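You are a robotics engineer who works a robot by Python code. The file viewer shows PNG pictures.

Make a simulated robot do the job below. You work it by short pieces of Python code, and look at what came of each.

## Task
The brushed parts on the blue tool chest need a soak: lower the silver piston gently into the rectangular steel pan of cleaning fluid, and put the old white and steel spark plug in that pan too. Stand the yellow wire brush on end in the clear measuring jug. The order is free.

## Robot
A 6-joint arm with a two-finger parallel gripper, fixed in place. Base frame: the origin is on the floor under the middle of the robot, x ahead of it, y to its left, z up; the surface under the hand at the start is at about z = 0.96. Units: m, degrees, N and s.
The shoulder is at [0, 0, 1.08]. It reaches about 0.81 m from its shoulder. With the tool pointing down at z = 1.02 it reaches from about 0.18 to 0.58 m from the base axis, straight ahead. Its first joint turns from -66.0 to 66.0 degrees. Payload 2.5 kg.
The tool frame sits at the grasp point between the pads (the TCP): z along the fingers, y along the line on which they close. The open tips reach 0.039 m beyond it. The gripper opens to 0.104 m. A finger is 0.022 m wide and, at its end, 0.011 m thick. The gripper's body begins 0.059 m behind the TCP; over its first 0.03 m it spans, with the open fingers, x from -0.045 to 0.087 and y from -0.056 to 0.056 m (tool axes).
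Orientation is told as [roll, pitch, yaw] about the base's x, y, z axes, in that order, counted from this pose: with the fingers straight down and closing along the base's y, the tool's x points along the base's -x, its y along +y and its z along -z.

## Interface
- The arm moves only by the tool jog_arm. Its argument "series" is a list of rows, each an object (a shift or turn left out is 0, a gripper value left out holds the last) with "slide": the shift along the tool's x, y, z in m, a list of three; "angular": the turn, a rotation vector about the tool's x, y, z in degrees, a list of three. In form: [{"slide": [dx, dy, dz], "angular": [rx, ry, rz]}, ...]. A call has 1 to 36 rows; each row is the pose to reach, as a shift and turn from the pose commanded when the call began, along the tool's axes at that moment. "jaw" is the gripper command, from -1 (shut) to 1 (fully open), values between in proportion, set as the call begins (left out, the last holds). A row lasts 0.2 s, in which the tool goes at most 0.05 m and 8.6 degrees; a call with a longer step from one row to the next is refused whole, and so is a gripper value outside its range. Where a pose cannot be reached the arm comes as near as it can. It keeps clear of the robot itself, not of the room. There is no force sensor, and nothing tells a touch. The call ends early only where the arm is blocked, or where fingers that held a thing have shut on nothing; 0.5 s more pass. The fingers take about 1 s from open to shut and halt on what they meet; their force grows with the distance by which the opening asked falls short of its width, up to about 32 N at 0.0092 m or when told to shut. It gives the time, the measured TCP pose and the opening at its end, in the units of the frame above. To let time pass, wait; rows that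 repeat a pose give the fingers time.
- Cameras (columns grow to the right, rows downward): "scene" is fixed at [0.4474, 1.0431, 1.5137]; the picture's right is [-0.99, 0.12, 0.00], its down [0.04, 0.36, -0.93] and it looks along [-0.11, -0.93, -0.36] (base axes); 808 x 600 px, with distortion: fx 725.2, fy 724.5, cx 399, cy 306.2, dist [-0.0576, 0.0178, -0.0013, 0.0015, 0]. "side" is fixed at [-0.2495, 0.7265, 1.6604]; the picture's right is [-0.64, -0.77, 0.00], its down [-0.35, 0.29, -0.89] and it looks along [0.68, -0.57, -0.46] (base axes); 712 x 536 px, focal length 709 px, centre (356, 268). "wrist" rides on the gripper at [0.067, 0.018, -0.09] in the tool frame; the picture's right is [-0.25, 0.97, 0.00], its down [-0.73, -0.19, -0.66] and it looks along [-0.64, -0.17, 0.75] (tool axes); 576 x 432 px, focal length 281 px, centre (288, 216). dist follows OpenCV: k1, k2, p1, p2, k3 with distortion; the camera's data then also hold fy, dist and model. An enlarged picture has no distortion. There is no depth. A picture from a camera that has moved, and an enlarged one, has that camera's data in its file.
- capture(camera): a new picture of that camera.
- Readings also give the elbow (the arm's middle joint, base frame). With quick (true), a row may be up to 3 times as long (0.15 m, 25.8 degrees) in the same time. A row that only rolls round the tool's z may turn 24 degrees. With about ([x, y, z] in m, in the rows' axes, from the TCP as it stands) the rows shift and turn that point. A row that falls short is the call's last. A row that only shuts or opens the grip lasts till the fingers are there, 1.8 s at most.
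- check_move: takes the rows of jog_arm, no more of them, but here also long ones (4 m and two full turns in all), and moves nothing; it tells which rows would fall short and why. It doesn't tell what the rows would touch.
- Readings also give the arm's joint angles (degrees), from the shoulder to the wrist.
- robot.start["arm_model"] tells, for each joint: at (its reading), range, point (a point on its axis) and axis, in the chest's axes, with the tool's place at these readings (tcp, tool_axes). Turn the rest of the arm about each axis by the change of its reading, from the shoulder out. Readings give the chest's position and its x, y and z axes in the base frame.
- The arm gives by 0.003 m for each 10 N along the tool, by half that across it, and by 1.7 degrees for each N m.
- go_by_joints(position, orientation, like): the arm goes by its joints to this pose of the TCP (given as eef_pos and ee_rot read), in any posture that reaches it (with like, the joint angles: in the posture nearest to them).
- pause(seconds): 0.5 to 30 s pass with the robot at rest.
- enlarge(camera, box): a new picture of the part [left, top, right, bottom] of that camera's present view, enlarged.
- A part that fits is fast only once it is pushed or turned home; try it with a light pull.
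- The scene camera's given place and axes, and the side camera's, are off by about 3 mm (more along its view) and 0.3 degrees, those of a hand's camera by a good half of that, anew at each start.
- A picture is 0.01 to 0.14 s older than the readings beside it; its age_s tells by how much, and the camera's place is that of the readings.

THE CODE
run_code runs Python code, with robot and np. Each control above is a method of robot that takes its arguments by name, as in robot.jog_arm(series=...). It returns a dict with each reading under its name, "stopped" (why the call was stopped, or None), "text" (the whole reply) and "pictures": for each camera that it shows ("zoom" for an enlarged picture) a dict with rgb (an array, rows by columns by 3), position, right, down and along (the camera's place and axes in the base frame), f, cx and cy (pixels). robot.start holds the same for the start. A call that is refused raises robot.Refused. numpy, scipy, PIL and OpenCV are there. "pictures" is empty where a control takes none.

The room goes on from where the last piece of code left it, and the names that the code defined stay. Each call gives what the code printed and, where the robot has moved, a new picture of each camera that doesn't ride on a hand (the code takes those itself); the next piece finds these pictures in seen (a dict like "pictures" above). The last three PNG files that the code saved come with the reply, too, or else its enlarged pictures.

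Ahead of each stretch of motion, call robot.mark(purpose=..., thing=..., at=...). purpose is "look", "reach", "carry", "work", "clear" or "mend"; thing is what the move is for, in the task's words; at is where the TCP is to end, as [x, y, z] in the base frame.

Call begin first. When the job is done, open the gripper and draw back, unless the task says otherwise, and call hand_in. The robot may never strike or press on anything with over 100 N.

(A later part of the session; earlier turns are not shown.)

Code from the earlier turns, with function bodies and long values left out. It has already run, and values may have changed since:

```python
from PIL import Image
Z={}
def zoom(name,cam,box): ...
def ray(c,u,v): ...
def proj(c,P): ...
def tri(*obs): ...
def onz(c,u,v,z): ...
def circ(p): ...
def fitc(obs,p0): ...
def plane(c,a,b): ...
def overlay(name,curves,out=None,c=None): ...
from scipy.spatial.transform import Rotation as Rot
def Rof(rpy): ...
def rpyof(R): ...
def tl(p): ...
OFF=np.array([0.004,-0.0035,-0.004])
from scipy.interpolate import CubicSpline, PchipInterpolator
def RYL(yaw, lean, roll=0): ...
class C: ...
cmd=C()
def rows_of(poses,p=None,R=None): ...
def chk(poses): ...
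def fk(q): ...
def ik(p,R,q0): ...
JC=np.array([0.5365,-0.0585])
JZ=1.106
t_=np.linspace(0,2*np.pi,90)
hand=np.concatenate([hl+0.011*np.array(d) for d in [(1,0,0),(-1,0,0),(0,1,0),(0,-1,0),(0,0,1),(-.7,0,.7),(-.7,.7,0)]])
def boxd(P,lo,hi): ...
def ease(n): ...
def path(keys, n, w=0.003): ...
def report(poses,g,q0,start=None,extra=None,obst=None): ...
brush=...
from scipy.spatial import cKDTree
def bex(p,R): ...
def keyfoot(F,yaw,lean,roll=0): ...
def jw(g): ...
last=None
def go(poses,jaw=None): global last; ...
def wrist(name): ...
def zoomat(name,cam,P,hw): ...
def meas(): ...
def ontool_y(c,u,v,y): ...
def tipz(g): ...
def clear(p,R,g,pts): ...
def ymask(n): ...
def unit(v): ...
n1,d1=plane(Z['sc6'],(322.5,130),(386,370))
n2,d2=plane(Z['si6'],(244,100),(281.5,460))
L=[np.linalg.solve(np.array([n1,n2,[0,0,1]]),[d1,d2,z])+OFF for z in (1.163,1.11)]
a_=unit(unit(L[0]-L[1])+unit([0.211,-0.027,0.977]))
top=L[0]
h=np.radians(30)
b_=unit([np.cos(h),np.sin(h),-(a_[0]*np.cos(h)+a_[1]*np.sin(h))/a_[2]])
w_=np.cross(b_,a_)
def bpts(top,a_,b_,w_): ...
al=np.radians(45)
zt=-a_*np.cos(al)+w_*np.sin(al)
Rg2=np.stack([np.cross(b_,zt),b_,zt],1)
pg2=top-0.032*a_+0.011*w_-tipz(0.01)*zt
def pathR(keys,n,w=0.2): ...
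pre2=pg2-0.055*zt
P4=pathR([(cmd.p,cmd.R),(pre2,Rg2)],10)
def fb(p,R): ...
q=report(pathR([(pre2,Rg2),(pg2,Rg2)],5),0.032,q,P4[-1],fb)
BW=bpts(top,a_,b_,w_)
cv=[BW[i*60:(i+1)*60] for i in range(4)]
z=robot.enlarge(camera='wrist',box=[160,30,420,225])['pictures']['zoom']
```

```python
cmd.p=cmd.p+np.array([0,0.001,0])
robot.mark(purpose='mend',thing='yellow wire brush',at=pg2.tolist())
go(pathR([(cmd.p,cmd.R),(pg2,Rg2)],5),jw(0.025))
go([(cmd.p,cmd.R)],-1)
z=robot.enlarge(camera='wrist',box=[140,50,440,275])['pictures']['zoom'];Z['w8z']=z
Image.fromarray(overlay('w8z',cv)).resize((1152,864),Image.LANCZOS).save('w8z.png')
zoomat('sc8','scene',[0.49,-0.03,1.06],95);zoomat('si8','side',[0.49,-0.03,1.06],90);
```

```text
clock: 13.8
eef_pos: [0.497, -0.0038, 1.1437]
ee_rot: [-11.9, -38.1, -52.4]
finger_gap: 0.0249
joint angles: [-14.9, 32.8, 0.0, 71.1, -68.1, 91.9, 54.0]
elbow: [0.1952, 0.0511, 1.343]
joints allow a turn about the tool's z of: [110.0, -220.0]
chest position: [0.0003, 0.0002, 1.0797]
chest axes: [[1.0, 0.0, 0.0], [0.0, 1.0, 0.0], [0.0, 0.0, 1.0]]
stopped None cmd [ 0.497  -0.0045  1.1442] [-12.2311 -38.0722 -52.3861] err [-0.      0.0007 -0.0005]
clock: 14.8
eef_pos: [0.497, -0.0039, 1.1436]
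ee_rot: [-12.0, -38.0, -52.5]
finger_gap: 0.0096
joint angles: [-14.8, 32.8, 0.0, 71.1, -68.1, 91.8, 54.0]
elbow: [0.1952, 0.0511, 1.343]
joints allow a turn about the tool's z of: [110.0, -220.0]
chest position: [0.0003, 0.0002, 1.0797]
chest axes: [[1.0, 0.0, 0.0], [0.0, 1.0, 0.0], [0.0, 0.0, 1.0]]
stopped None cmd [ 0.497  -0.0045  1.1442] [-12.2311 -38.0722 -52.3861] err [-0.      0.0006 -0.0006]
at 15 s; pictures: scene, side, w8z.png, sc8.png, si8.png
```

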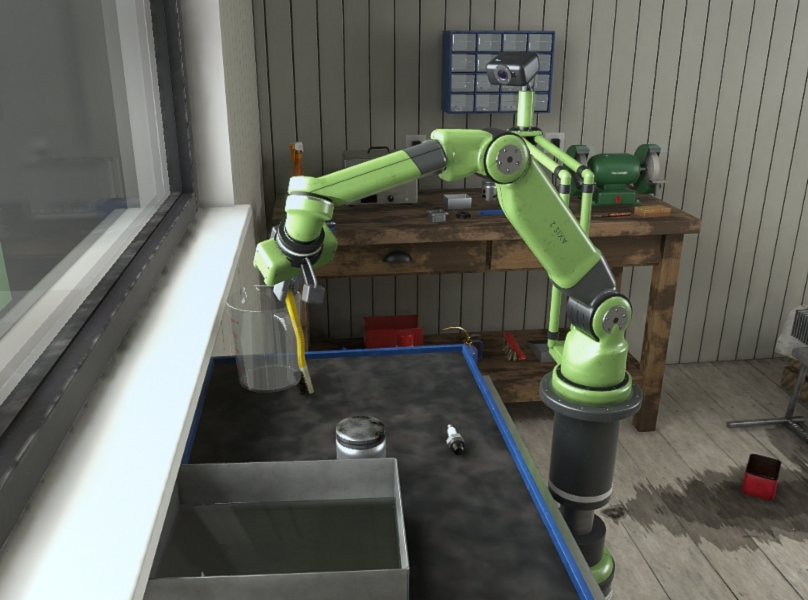

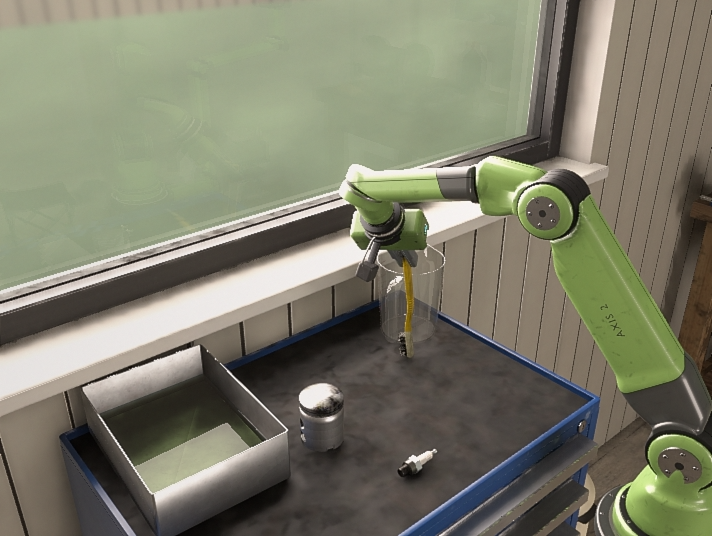

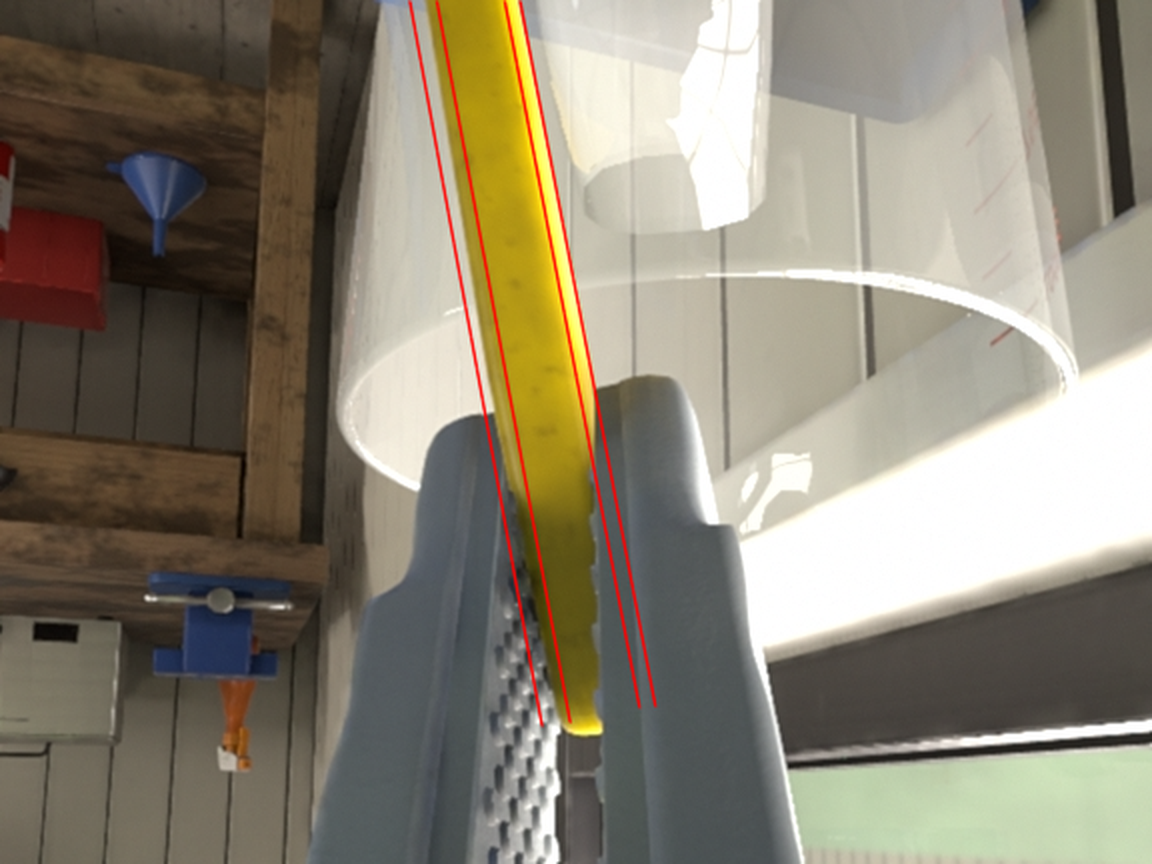

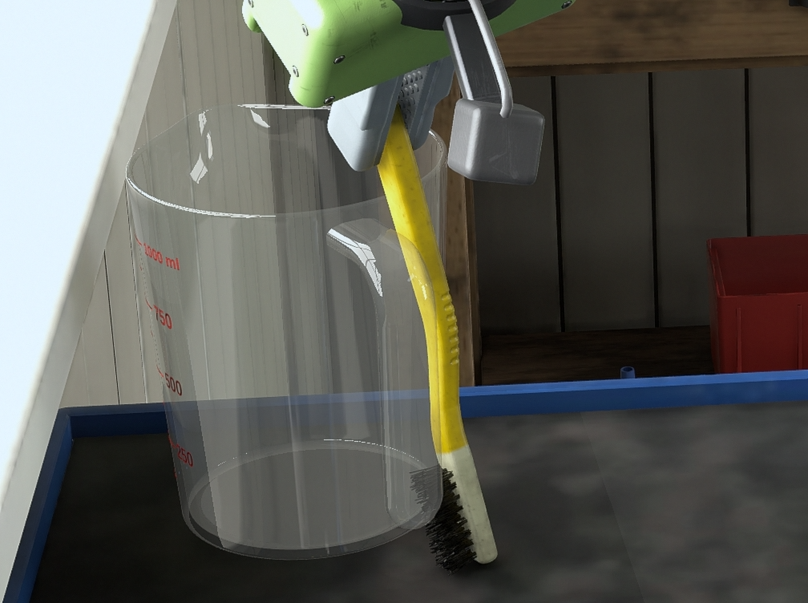

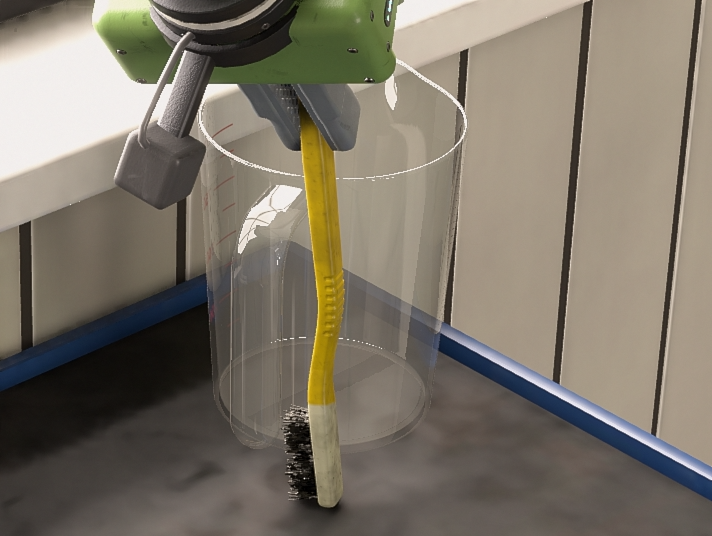

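```python
BT=(BW-pg2)@Rg2; FT=Rg2.T@(tri(('sc8',486,560),('si8',330,503))[0]+OFF-pg2); print(FT)
robot.mark(purpose='mend',thing='yellow wire brush',at=[float(v) for v in keyfoot([0.535,-0.06,0.968],-30,63)[:3]])
k1=pg2+np.array([-0.022,0.002,0.035])
go(pathR([(pg2,Rg2),(pg2+[-0.008,0.001,0.008],Rg2),(k1,Rg2)],5))
z=robot.enlarge(camera='wrist',box=[140,50,440,275])['pictures']['zoom'];Z['w9z']=z
Image.fromarray(np.concatenate([Z['w8z']['rgb'],z['rgb']],1)).save('w9z.png')
zoomat('sc9','scene',[0.49,-0.03,1.06],95);zoomat('si9','side',[0.49,-0.03,1.06],90);
```

```text
[0.1287 0.01   0.1298]
clock: 16.2
eef_pos: [0.4758, -0.0017, 1.1789]
ee_rot: [-11.9, -38.2, -52.5]
finger_gap: 0.0096
joint angles: [-15.9, 28.1, 0.0, 71.6, -69.6, 96.9, 49.9]
elbow: [0.1708, 0.0497, 1.3582]
joints allow a turn about the tool's z of: [120.0, -220.0]
chest position: [0.0003, 0.0002, 1.0797]
chest axes: [[1.0, 0.0, 0.0], [0.0, 1.0, 0.0], [0.0, 0.0, 1.0]]
stopped None cmd [ 0.475  -0.0025  1.1792] [-12.2311 -38.0722 -52.3861] err [ 0.0008  0.0008 -0.0003]
at 16 s; pictures: scene, side, w9z.png, sc9.png, si9.png
```

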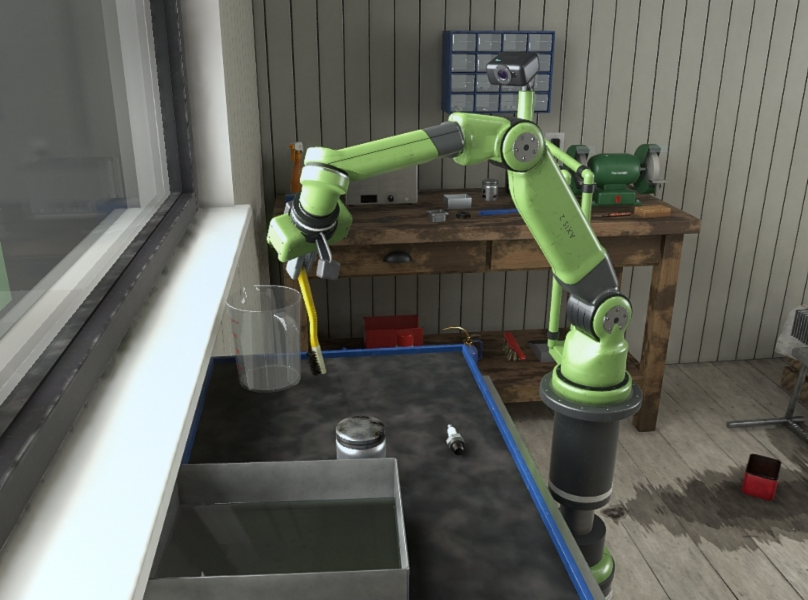

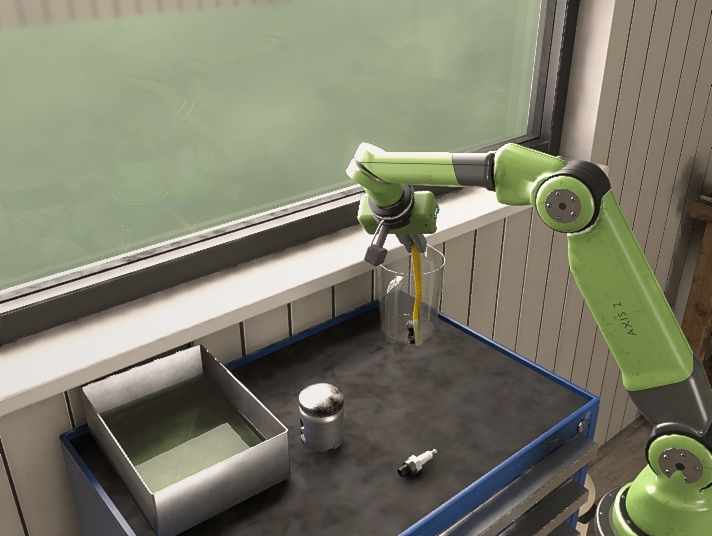

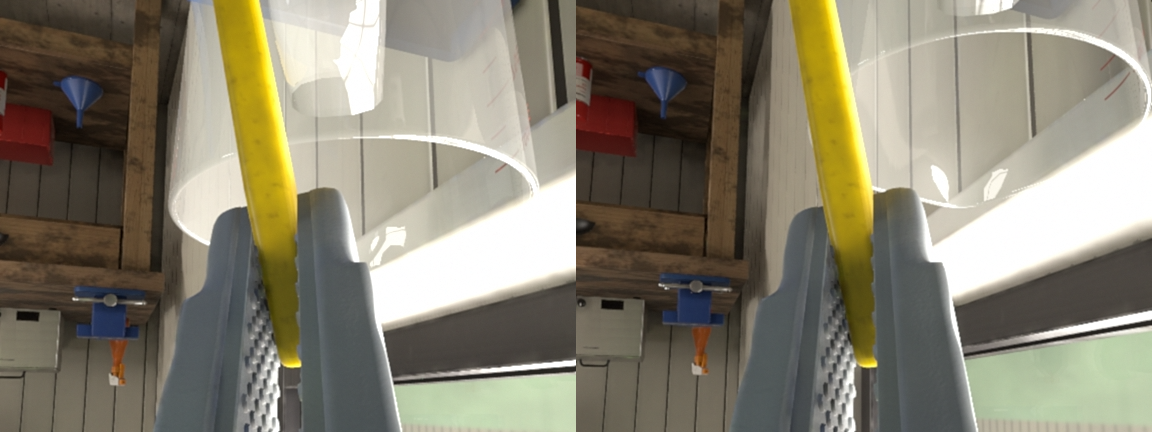

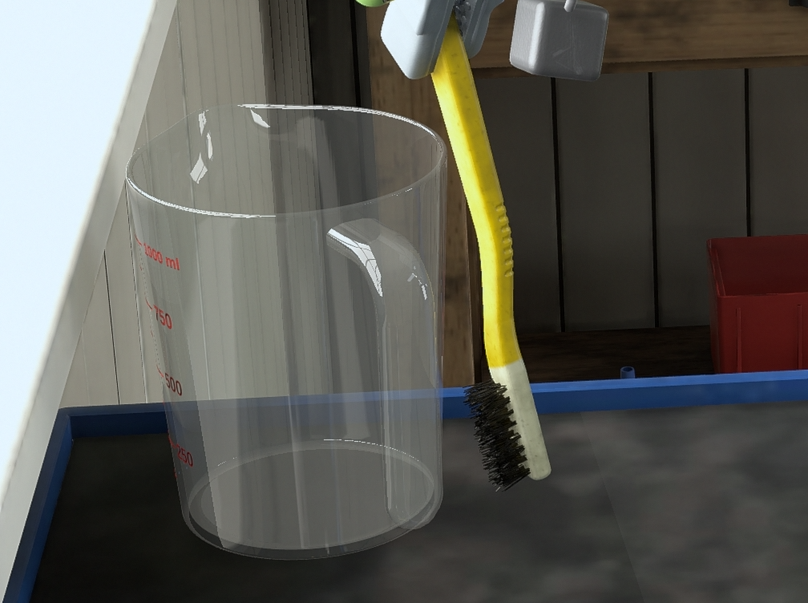

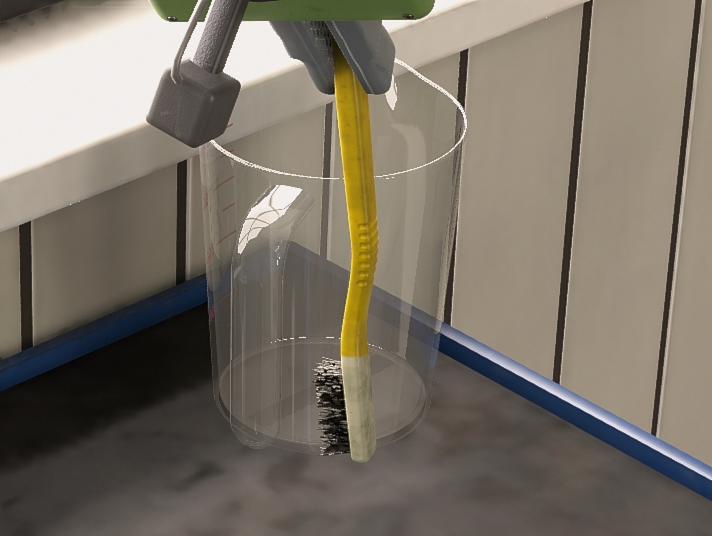

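```python
pm,Rm=meas(); print('foot in tool',Rm.T@(tri(('sc9',541,476),('si9',364,457))[0]+OFF-pm),FT)
JC=np.array([0.5372,-0.0592]);JZ=1.1065
jug=np.concatenate([np.stack([JC[0]+r*np.cos(t_),JC[1]+r*np.sin(t_),z+0*t_],1) for z,r in zip(np.linspace(.962,JZ,30),np.linspace(.049,.058,30))])
JT=cKDTree(np.concatenate([jug,hand]))
def kf(F,yaw,lean): R=RYL(yaw,lean); return (np.array(F)-R@FT,R)
Rmid=Rot.from_rotvec(0.55*Rot.from_matrix(RYL(-36,46)@Rg2.T).as_rotvec()).as_matrix()@Rg2
keys=[(cmd.p,cmd.R),(np.array([0.448,-0.008,1.085])-Rmid@FT,Rmid),kf([0.468,-0.022,1.135],-36,46),kf([0.515,-0.05,1.137],-32,49),kf([0.537,-0.063,1.11],-30,50),kf([0.537,-0.062,1.01],-30,56)]
P5=pathR(keys,24)
q=report(P5,0.01,last['joint angles'],None,bex)
P6=pathR([keys[-1],kf([0.535,-0.058,0.9685],-30,63.5)],5);report(P6,0.01,q,P5[-1],bex)
r=robot.check_move(series=rows_of(P5+P6));print(r['text'])
```

```text
foot in tool [0.1285 0.0085 0.1287] [0.1287 0.01   0.1298]
[ 0.475 -0.003  1.181] step 0.002 0.2 [-16.  28.  72. -70.  97.  50.] e0.000 {'fing': 0.049, 'body': 0.115, 'cam': 0.133} brush-jug 0.015 low 0.993 foot [0.447 0.004 1.   ]
[ 0.473 -0.003  1.185] step 0.004 0.6 [-16.  27.  72. -70.  97.  49.] e0.000 {'fing': 0.053, 'body': 0.119, 'cam': 0.136} brush-jug 0.016 low 0.997 foot [0.447 0.004 1.004]
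[ 0.471 -0.003  1.192] step 0.007 1.0 [-16.  26.  72. -70.  97.  49.] e0.000 {'fing': 0.06, 'body': 0.125, 'cam': 0.142} brush-jug 0.017 low 1.004 foot [0.445 0.003 1.01 ]
[ 0.468 -0.003  1.201] step 0.010 1.4 [-16.  24.  73. -70.  96.  48.] e0.000 {'fing': 0.069, 'body': 0.135, 'cam': 0.15} brush-jug 0.019 low 1.013 foot [0.444 0.002 1.02 ]
[ 0.464 -0.004  1.212] step 0.012 1.8 [-16.  23.  74. -69.  95.  47.] e0.000 {'fing': 0.081, 'body': 0.146, 'cam': 0.16} brush-jug 0.021 low 1.025 foot [0.443 0.001 1.031]
[ 0.461 -0.006  1.226] step 0.014 2.2 [-16.  20.  74. -69.  94.  45.] e0.000 {'fing': 0.095, 'body': 0.159, 'cam': 0.172} brush-jug 0.023 low 1.038 foot [ 0.443 -0.001  1.044]
[ 0.458 -0.008  1.241] step 0.015 2.7 [-16.  18.  75. -68.  92.  43.] e0.000 {'fing': 0.11, 'body': 0.174, 'cam': 0.185} brush-jug 0.023 low 1.053 foot [ 0.443 -0.003  1.058]
[ 0.456 -0.01   1.257] step 0.016 3.1 [-15.  16.  75. -67.  90.  41.] e0.000 {'fing': 0.126, 'body': 0.19, 'cam': 0.198} brush-jug 0.024 low 1.069 foot [ 0.445 -0.006  1.074]
[ 0.455 -0.013  1.274] step 0.018 3.5 [-15.  14.  75. -65.  88.  39.] e0.000 {'fing': 0.143, 'body': 0.207, 'cam': 0.212} brush-jug 0.023 low 1.087 foot [ 0.45  -0.009  1.091]
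[ 0.456 -0.017  1.295] step 0.022 4.4 [-13.  12.  74. -62.  85.  35.] e0.000 {'fing': 0.165, 'body': 0.228, 'cam': 0.229} brush-jug 0.021 low 1.109 foot [ 0.456 -0.013  1.112]
[ 0.458 -0.023  1.313] step 0.019 4.5 [-11.  10.  73. -59.  81.  31.] e0.000 {'fing': 0.183, 'body': 0.245, 'cam': 0.243} brush-jug 0.025 low 1.128 foot [ 0.464 -0.018  1.13 ]
[ 0.462 -0.031  1.318] step 0.011 3.2 [ -9.   9.  74. -55.  76.  29.] e0.000 {'fing': 0.187, 'body': 0.247, 'cam': 0.243} brush-jug 0.027 low 1.133 foot [ 0.473 -0.026  1.136]
[ 0.484 -0.044  1.319] step 0.025 2.6 [ -7.  11.  72. -53.  71.  27.] e0.000 {'fing': 0.188, 'body': 0.24, 'cam': 0.231} brush-jug 0.030 low 1.134 foot [ 0.499 -0.041  1.137]
[ 0.503 -0.055  1.317] step 0.022 1.9 [ -4.  14.  69. -50.  68.  25.] e0.000 {'fing': 0.183, 'body': 0.224, 'cam': 0.218} brush-jug 0.039 low 1.132 foot [ 0.521 -0.054  1.135]
[ 0.517 -0.063  1.297] step 0.025 1.5 [ -3.  15.  73. -48.  61.  27.] e0.000 {'fing': 0.168, 'body': 0.208, 'cam': 0.193} brush-jug 0.039 low 1.113 foot [ 0.536 -0.062  1.115]
[ 0.517 -0.063  1.279] step 0.018 0.7 [ -3.  14.  78. -49.  56.  32.] e0.000 {'fing': 0.15, 'body': 0.192, 'cam': 0.174} brush-jug 0.035 low 1.094 foot [ 0.539 -0.064  1.097]
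[ 0.517 -0.063  1.261] step 0.018 0.9 [ -3.  14.  83. -51.  51.  37.] e0.000 {'fing': 0.133, 'body': 0.173, 'cam': 0.157} brush-jug 0.032 low 1.077 foot [ 0.54  -0.065  1.08 ]
[ 0.515 -0.062  1.245] step 0.017 0.9 [ -3.  13.  87. -54.  47.  44.] e0.000 {'fing': 0.116, 'body': 0.156, 'cam': 0.142} brush-jug 0.030 low 1.061 foot [ 0.542 -0.065  1.064]
[ 0.513 -0.06   1.229] step 0.016 0.9 [ -3.  13.  92. -58.  43.  51.] e0.000 {'fing': 0.101, 'body': 0.14, 'cam': 0.129} brush-jug 0.029 low 1.045 foot [ 0.542 -0.065  1.049]
[ 0.51  -0.058  1.216] step 0.014 0.9 [ -4.  13.  95. -63.  40.  58.] e0.000 {'fing': 0.088, 'body': 0.127, 'cam': 0.117} brush-jug 0.029 low 1.032 foot [ 0.541 -0.065  1.035]
[ 0.507 -0.056  1.205] step 0.012 0.8 [ -5.  12.  99. -68.  39.  65.] e0.000 {'fing': 0.077, 'body': 0.116, 'cam': 0.108} brush-jug 0.029 low 1.021 foot [ 0.54  -0.064  1.025]
[ 0.504 -0.055  1.196] step 0.009 0.6 [ -5.  12. 101. -72.  38.  70.] e0.000 {'fing': 0.069, 'body': 0.109, 'cam': 0.103} brush-jug 0.030 low 1.013 foot [ 0.538 -0.063  1.017]
[ 0.502 -0.053  1.191] step 0.006 0.4 [ -5.  12. 102. -74.  37.  73.] e0.000 {'fing': 0.064, 'body': 0.104, 'cam': 0.1} brush-jug 0.030 low 1.008 foot [ 0.537 -0.062  1.012]
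[ 0.501 -0.053  1.189] step 0.002 0.1 [ -5.  12. 103. -75.  37.  74.] e0.000 {'fing': 0.062, 'body': 0.103, 'cam': 0.099} brush-jug 0.030 low 1.007 foot [ 0.537 -0.062  1.01 ]
[ 0.499 -0.051  1.185] step 0.005 0.7 [ -6.  12. 105. -79.  37.  78.] e0.000 {'fing': 0.058, 'body': 0.099, 'cam': 0.096} brush-jug 0.028 low 1.003 foot [ 0.537 -0.062  1.006]
[ 0.494 -0.047  1.173] step 0.014 1.9 [ -7.  12. 109. -89.  37.  90.] e0.000 {'fing': 0.046, 'body': 0.088, 'cam': 0.09} brush-jug 0.023 low 0.992 foot [ 0.536 -0.061  0.995]
[ 0.487 -0.043  1.158] step 0.017 2.3 [  -8.   12.  114. -101.   38.  102.] e0.000 {'fing': 0.031, 'body': 0.076, 'cam': 0.086} brush-jug 0.014 low 0.979 foot [ 0.536 -0.059  0.982]
[ 0.481 -0.039  1.146] step 0.014 1.9 [ -10.   13.  117. -110.   41.  112.] e0.000 {'fing': 0.019, 'body': 0.067, 'cam': 0.085} brush-jug 0.007 low 0.969 foot [ 0.535 -0.058  0.972]
[ 0.479 -0.037  1.142] step 0.005 0.7 [ -10.   13.  119. -113.   42.  115.] e0.000 {'fing': 0.014, 'body': 0.064, 'cam': 0.086} brush-jug 0.003 low 0.965 foot [ 0.535 -0.058  0.968]
every row is in reach
at 16 s; pictures: scene, side
```

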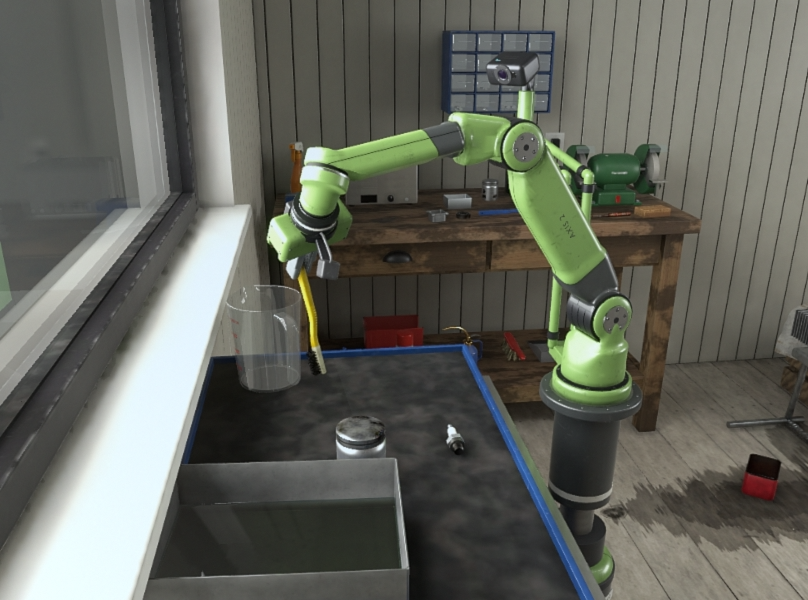

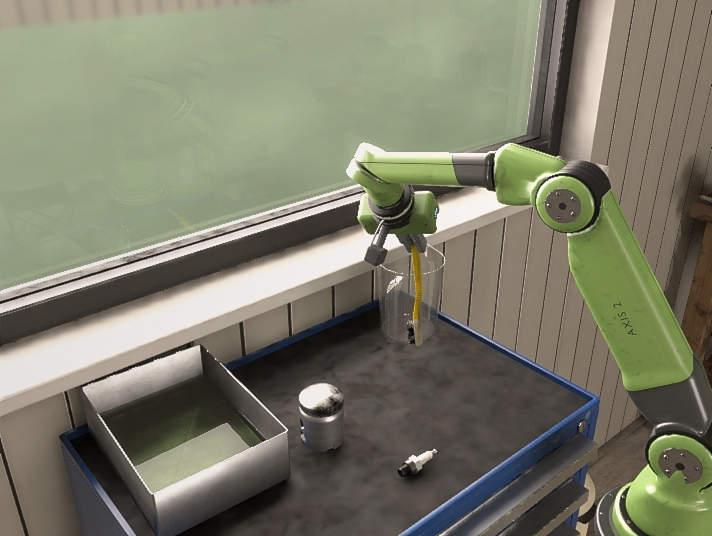

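```python
keys[-1]=kf([0.535,-0.059,0.987],-30,59)
P5=pathR(keys,24)
print([bex(*p)[10:15] for p in P5])
go(P5)
z=robot.enlarge(camera='wrist',box=[140,0,440,225])['pictures']['zoom'];Z['w10z']=z
Image.fromarray(overlay('w10z',[circ([*JC,JZ,.058])])).resize((1152,864),Image.LANCZOS).save('w10z.png')
zoomat('sc10','scene',[0.52,-0.05,1.05],90);zoomat('si10','side',[0.52,-0.05,1.05],85);
```

```text
['0.015', '0.016', '0.018', '0.020', '0.022', '0.022', '0.024', '0.024', '0.022', '0.021', '0.027', '0.027', '0.037', '0.041', '0.035', '0.032', '0.029', '0.027', '0.027', '0.027', '0.028', '0.024', '0.020', '0.019']
clock: 21.2
eef_pos: [0.4912, -0.0458, 1.1636]
ee_rot: [0.5, -58.7, -30.2]
finger_gap: 0.0096
joint angles: [-7.2, 12.5, 0.0, 110.5, -92.2, 36.0, 94.1]
elbow: [0.0973, 0.0103, 1.3994]
joints allow a turn about the tool's z of: [70.0, -260.0]
chest position: [0.0003, 0.0002, 1.0797]
chest axes: [[1.0, 0.0, 0.0], [0.0, 1.0, 0.0], [0.0, 0.0, 1.0]]
stopped None cmd [ 0.4911 -0.0451  1.1641] [ -0. -59. -30.] err [ 0.0001 -0.0007 -0.0005]
at 21 s; pictures: scene, side, w10z.png, sc10.png, si10.png
```

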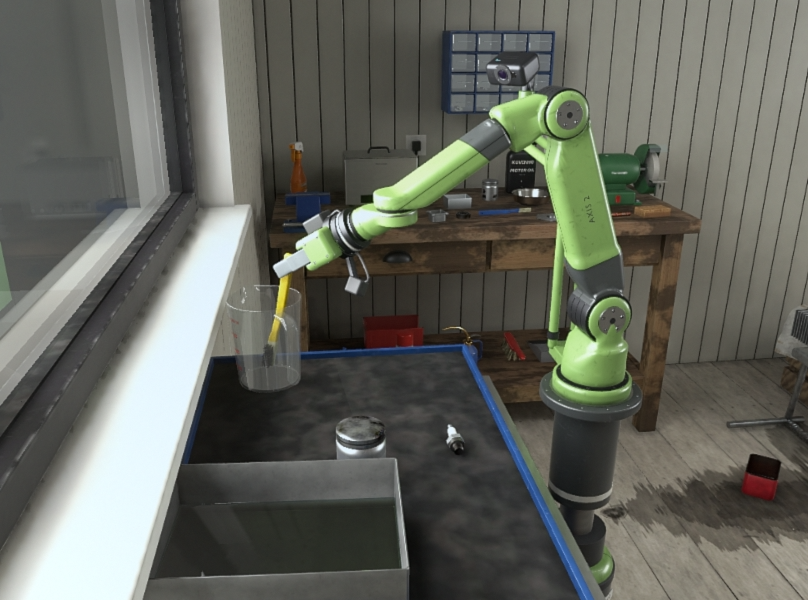

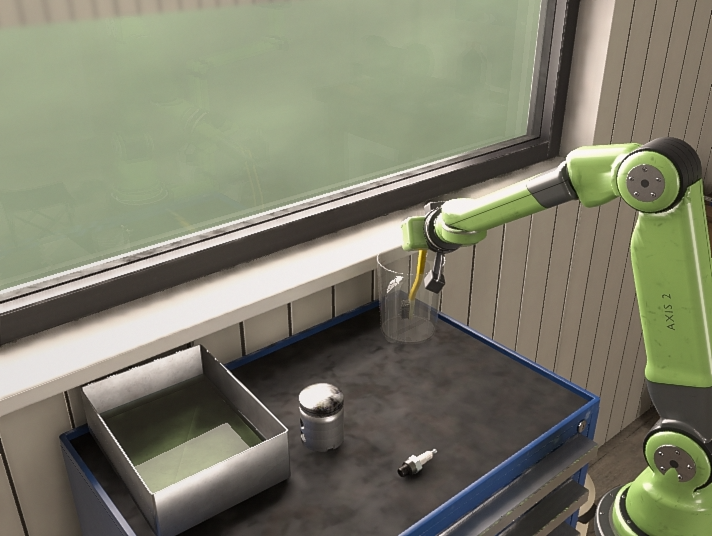

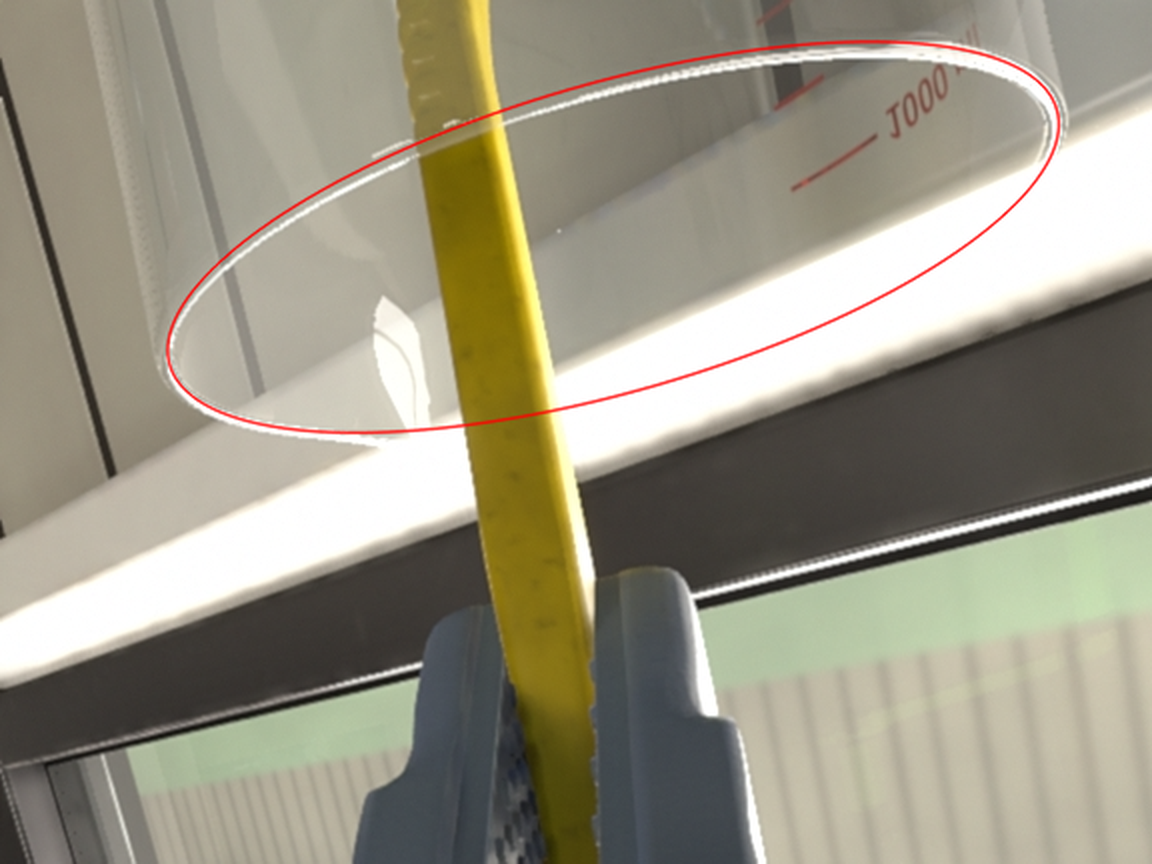

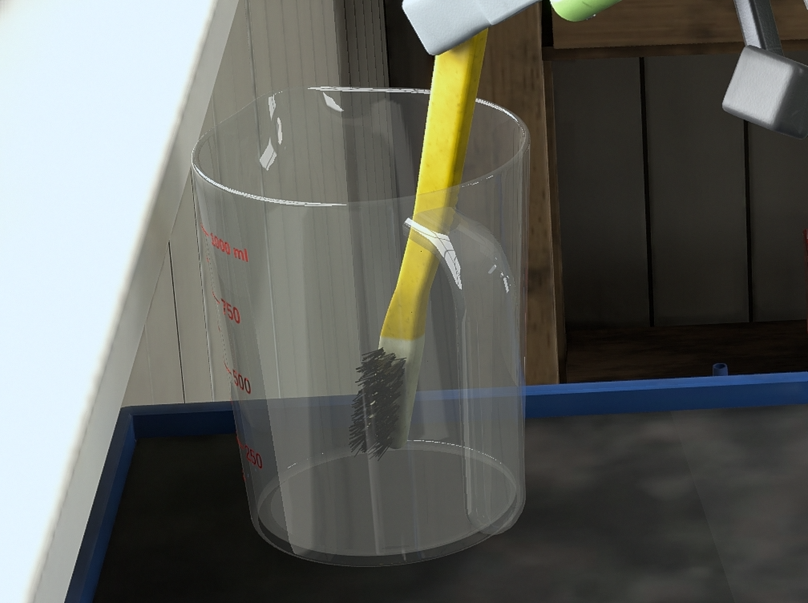

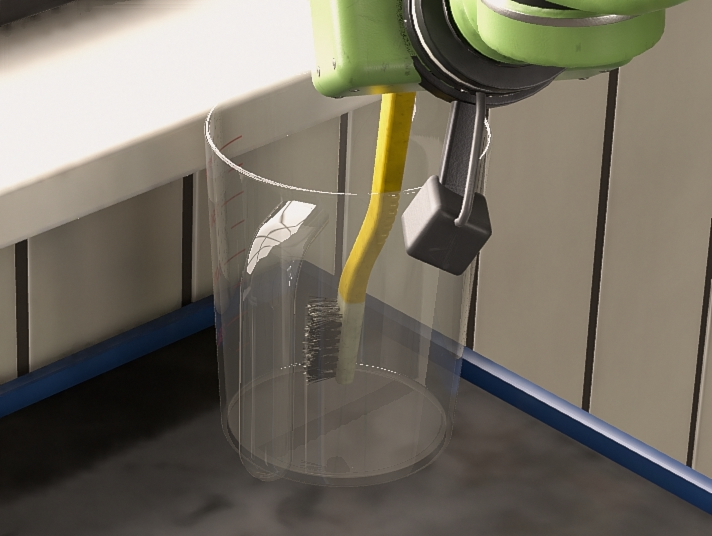

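```python
pm,Rm=meas()
print('foot near corner',tri(('sc10',402,447),('si10',344,383))[0]+OFF,'model centre',pm+Rm@FT)
a,e=fitc({'sc10':[(259,505),(280,537),(330,552),(390,555),(450,546),(500,522),(517,492),(490,459),(430,446),(350,450),(290,472)],
 'si10':[(227,418),(250,453),(300,471),(350,473),(400,462),(435,442),(445,420),(420,388),(380,372)]},[0.533,-0.056,0.968,0.046]);print('floor',a[:3]+OFF,a[3],e)
a,e=fitc({'sc10':[(252,520),(285,550),(340,564),(390,566),(450,557),(500,536),(525,497)],
 'si10':[(222,430),(290,482),(340,487),(400,477),(440,455),(452,428)]},[0.533,-0.056,0.964,0.049]);print('base',a[:3]+OFF,a[3],e)
n1,d1=plane(Z['sc10'],(458,60),(438,190)); n2,d2=plane(Z['si10'],(398,100),(387,190))
H=[np.linalg.solve(np.array([n1,n2,[0,0,1]]),[d1,d2,z])+OFF for z in (1.13,1.11)];print(H,[Rm.T@(x-pm) for x in H])
B=BT@Rm.T+pm; cen=sum(B[i*60:(i+1)*60] for i in range(4))/4; print([[np.interp(z,cen[:,2],cen[:,k]) for k in range(3)] for z in (1.126,1.106)])
cv2_=[B[i*60:(i+1)*60]-OFF for i in range(4)]
overlay('sc10',cv2_,'o1.png');overlay('si10',cv2_,'o2.png');
```

```text
foot near corner [ 0.5305 -0.0547  0.9872] model centre [ 0.5348 -0.0583  0.9863]
floor [ 0.5367 -0.0556  0.9664] 0.04672259270752226 0.001760980447923812
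base [ 0.5362 -0.0563  0.9636] 0.05030664960440986 0.0010736612066271586
[array([ 0.504 , -0.0515,  1.126 ]), array([ 0.508 , -0.0539,  1.106 ])] [array([0.0249, 0.0012, 0.0315]), array([0.0395, 0.001 , 0.0458])]
[[np.float64(0.5039930944387941), np.float64(-0.05292221352708159), np.float64(1.126)], [np.float64(0.5082703929655801), np.float64(-0.05526468469202516), np.float64(1.106)]]
at 21 s; pictures: o1.png, o2.png
```

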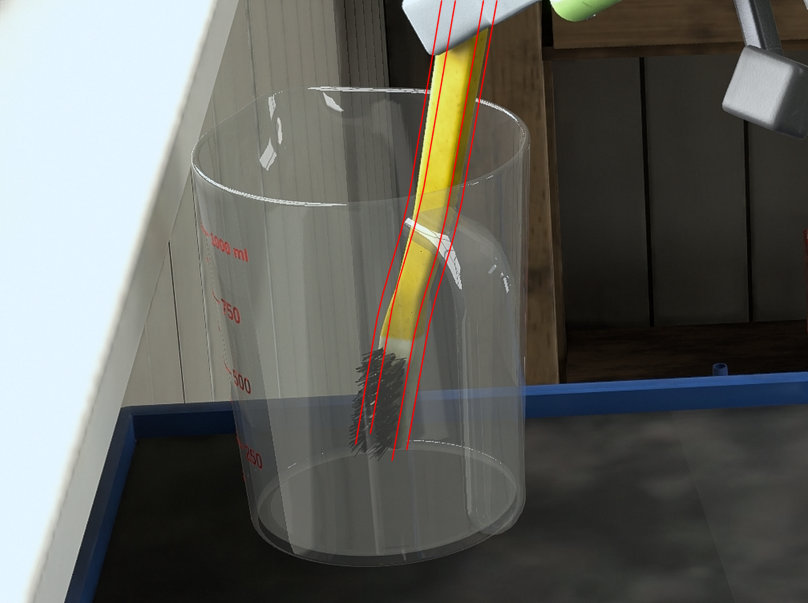

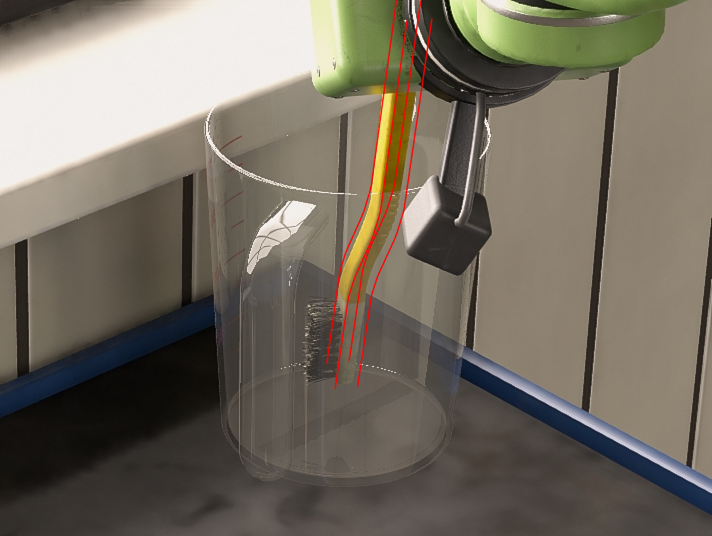

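```python
end=kf([0.5345,-0.0575,0.9678],-30,63.7); print(bex(*end),clear(*end,0.026,np.concatenate([jug,hand])))
robot.mark(purpose='carry',thing='yellow wire brush',at=end[0].tolist())
go(pathR([(cmd.p,cmd.R),end],6))
zoomat('sc11','scene',[0.52,-0.05,1.05],90)
robot.mark(purpose='clear',thing='yellow wire brush',at=(end[0]-0.05*end[1][:,2]).tolist())
go([(cmd.p,cmd.R)],jw(0.028))
zoomat('sc12','scene',[0.52,-0.05,1.05],90)
wrist('w12');
```

```text
brush-jug 0.002 low 0.964 foot [ 0.534 -0.058  0.968] {'fing': np.float64(0.012011293282474522), 'body': np.float64(0.06384643292369811), 'cam': np.float64(0.08620234564791662)}
clock: 22.7
eef_pos: [0.4789, -0.0357, 1.1407]
ee_rot: [0.2, -63.4, -29.8]
finger_gap: 0.0091
joint angles: [-10.1, 13.3, 0.0, 118.8, -113.7, 41.8, 115.4]
elbow: [0.1014, 0.0189, 1.3961]
joints allow a turn about the tool's z of: [50.0, -290.0]
chest position: [0.0003, 0.0002, 1.0797]
chest axes: [[1.0, 0.0, 0.0], [0.0, 1.0, 0.0], [0.0, 0.0, 1.0]]
stopped None cmd [ 0.4781 -0.0365  1.1406] [ -0.  -63.7 -30. ] err [0.0008 0.0008 0.0001]
clock: 23.5
eef_pos: [0.4787, -0.0357, 1.1403]
ee_rot: [0.5, -63.9, -30.2]
finger_gap: 0.028
joint angles: [-10.1, 13.4, 0.0, 119.2, -115.0, 42.2, 116.7]
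elbow: [0.1014, 0.0189, 1.3961]
joints allow a turn about the tool's z of: [50.0, -290.0]
chest position: [0.0003, 0.0002, 1.0797]
chest axes: [[1.0, 0.0, 0.0], [0.0, 1.0, 0.0], [0.0, 0.0, 1.0]]
stopped None cmd [ 0.4781 -0.0365  1.1406] [ -0.  -63.7 -30. ] err [ 0.0006  0.0008 -0.0003]
at 24 s; pictures: scene, side, sc11.png, sc12.png, w12.png
```

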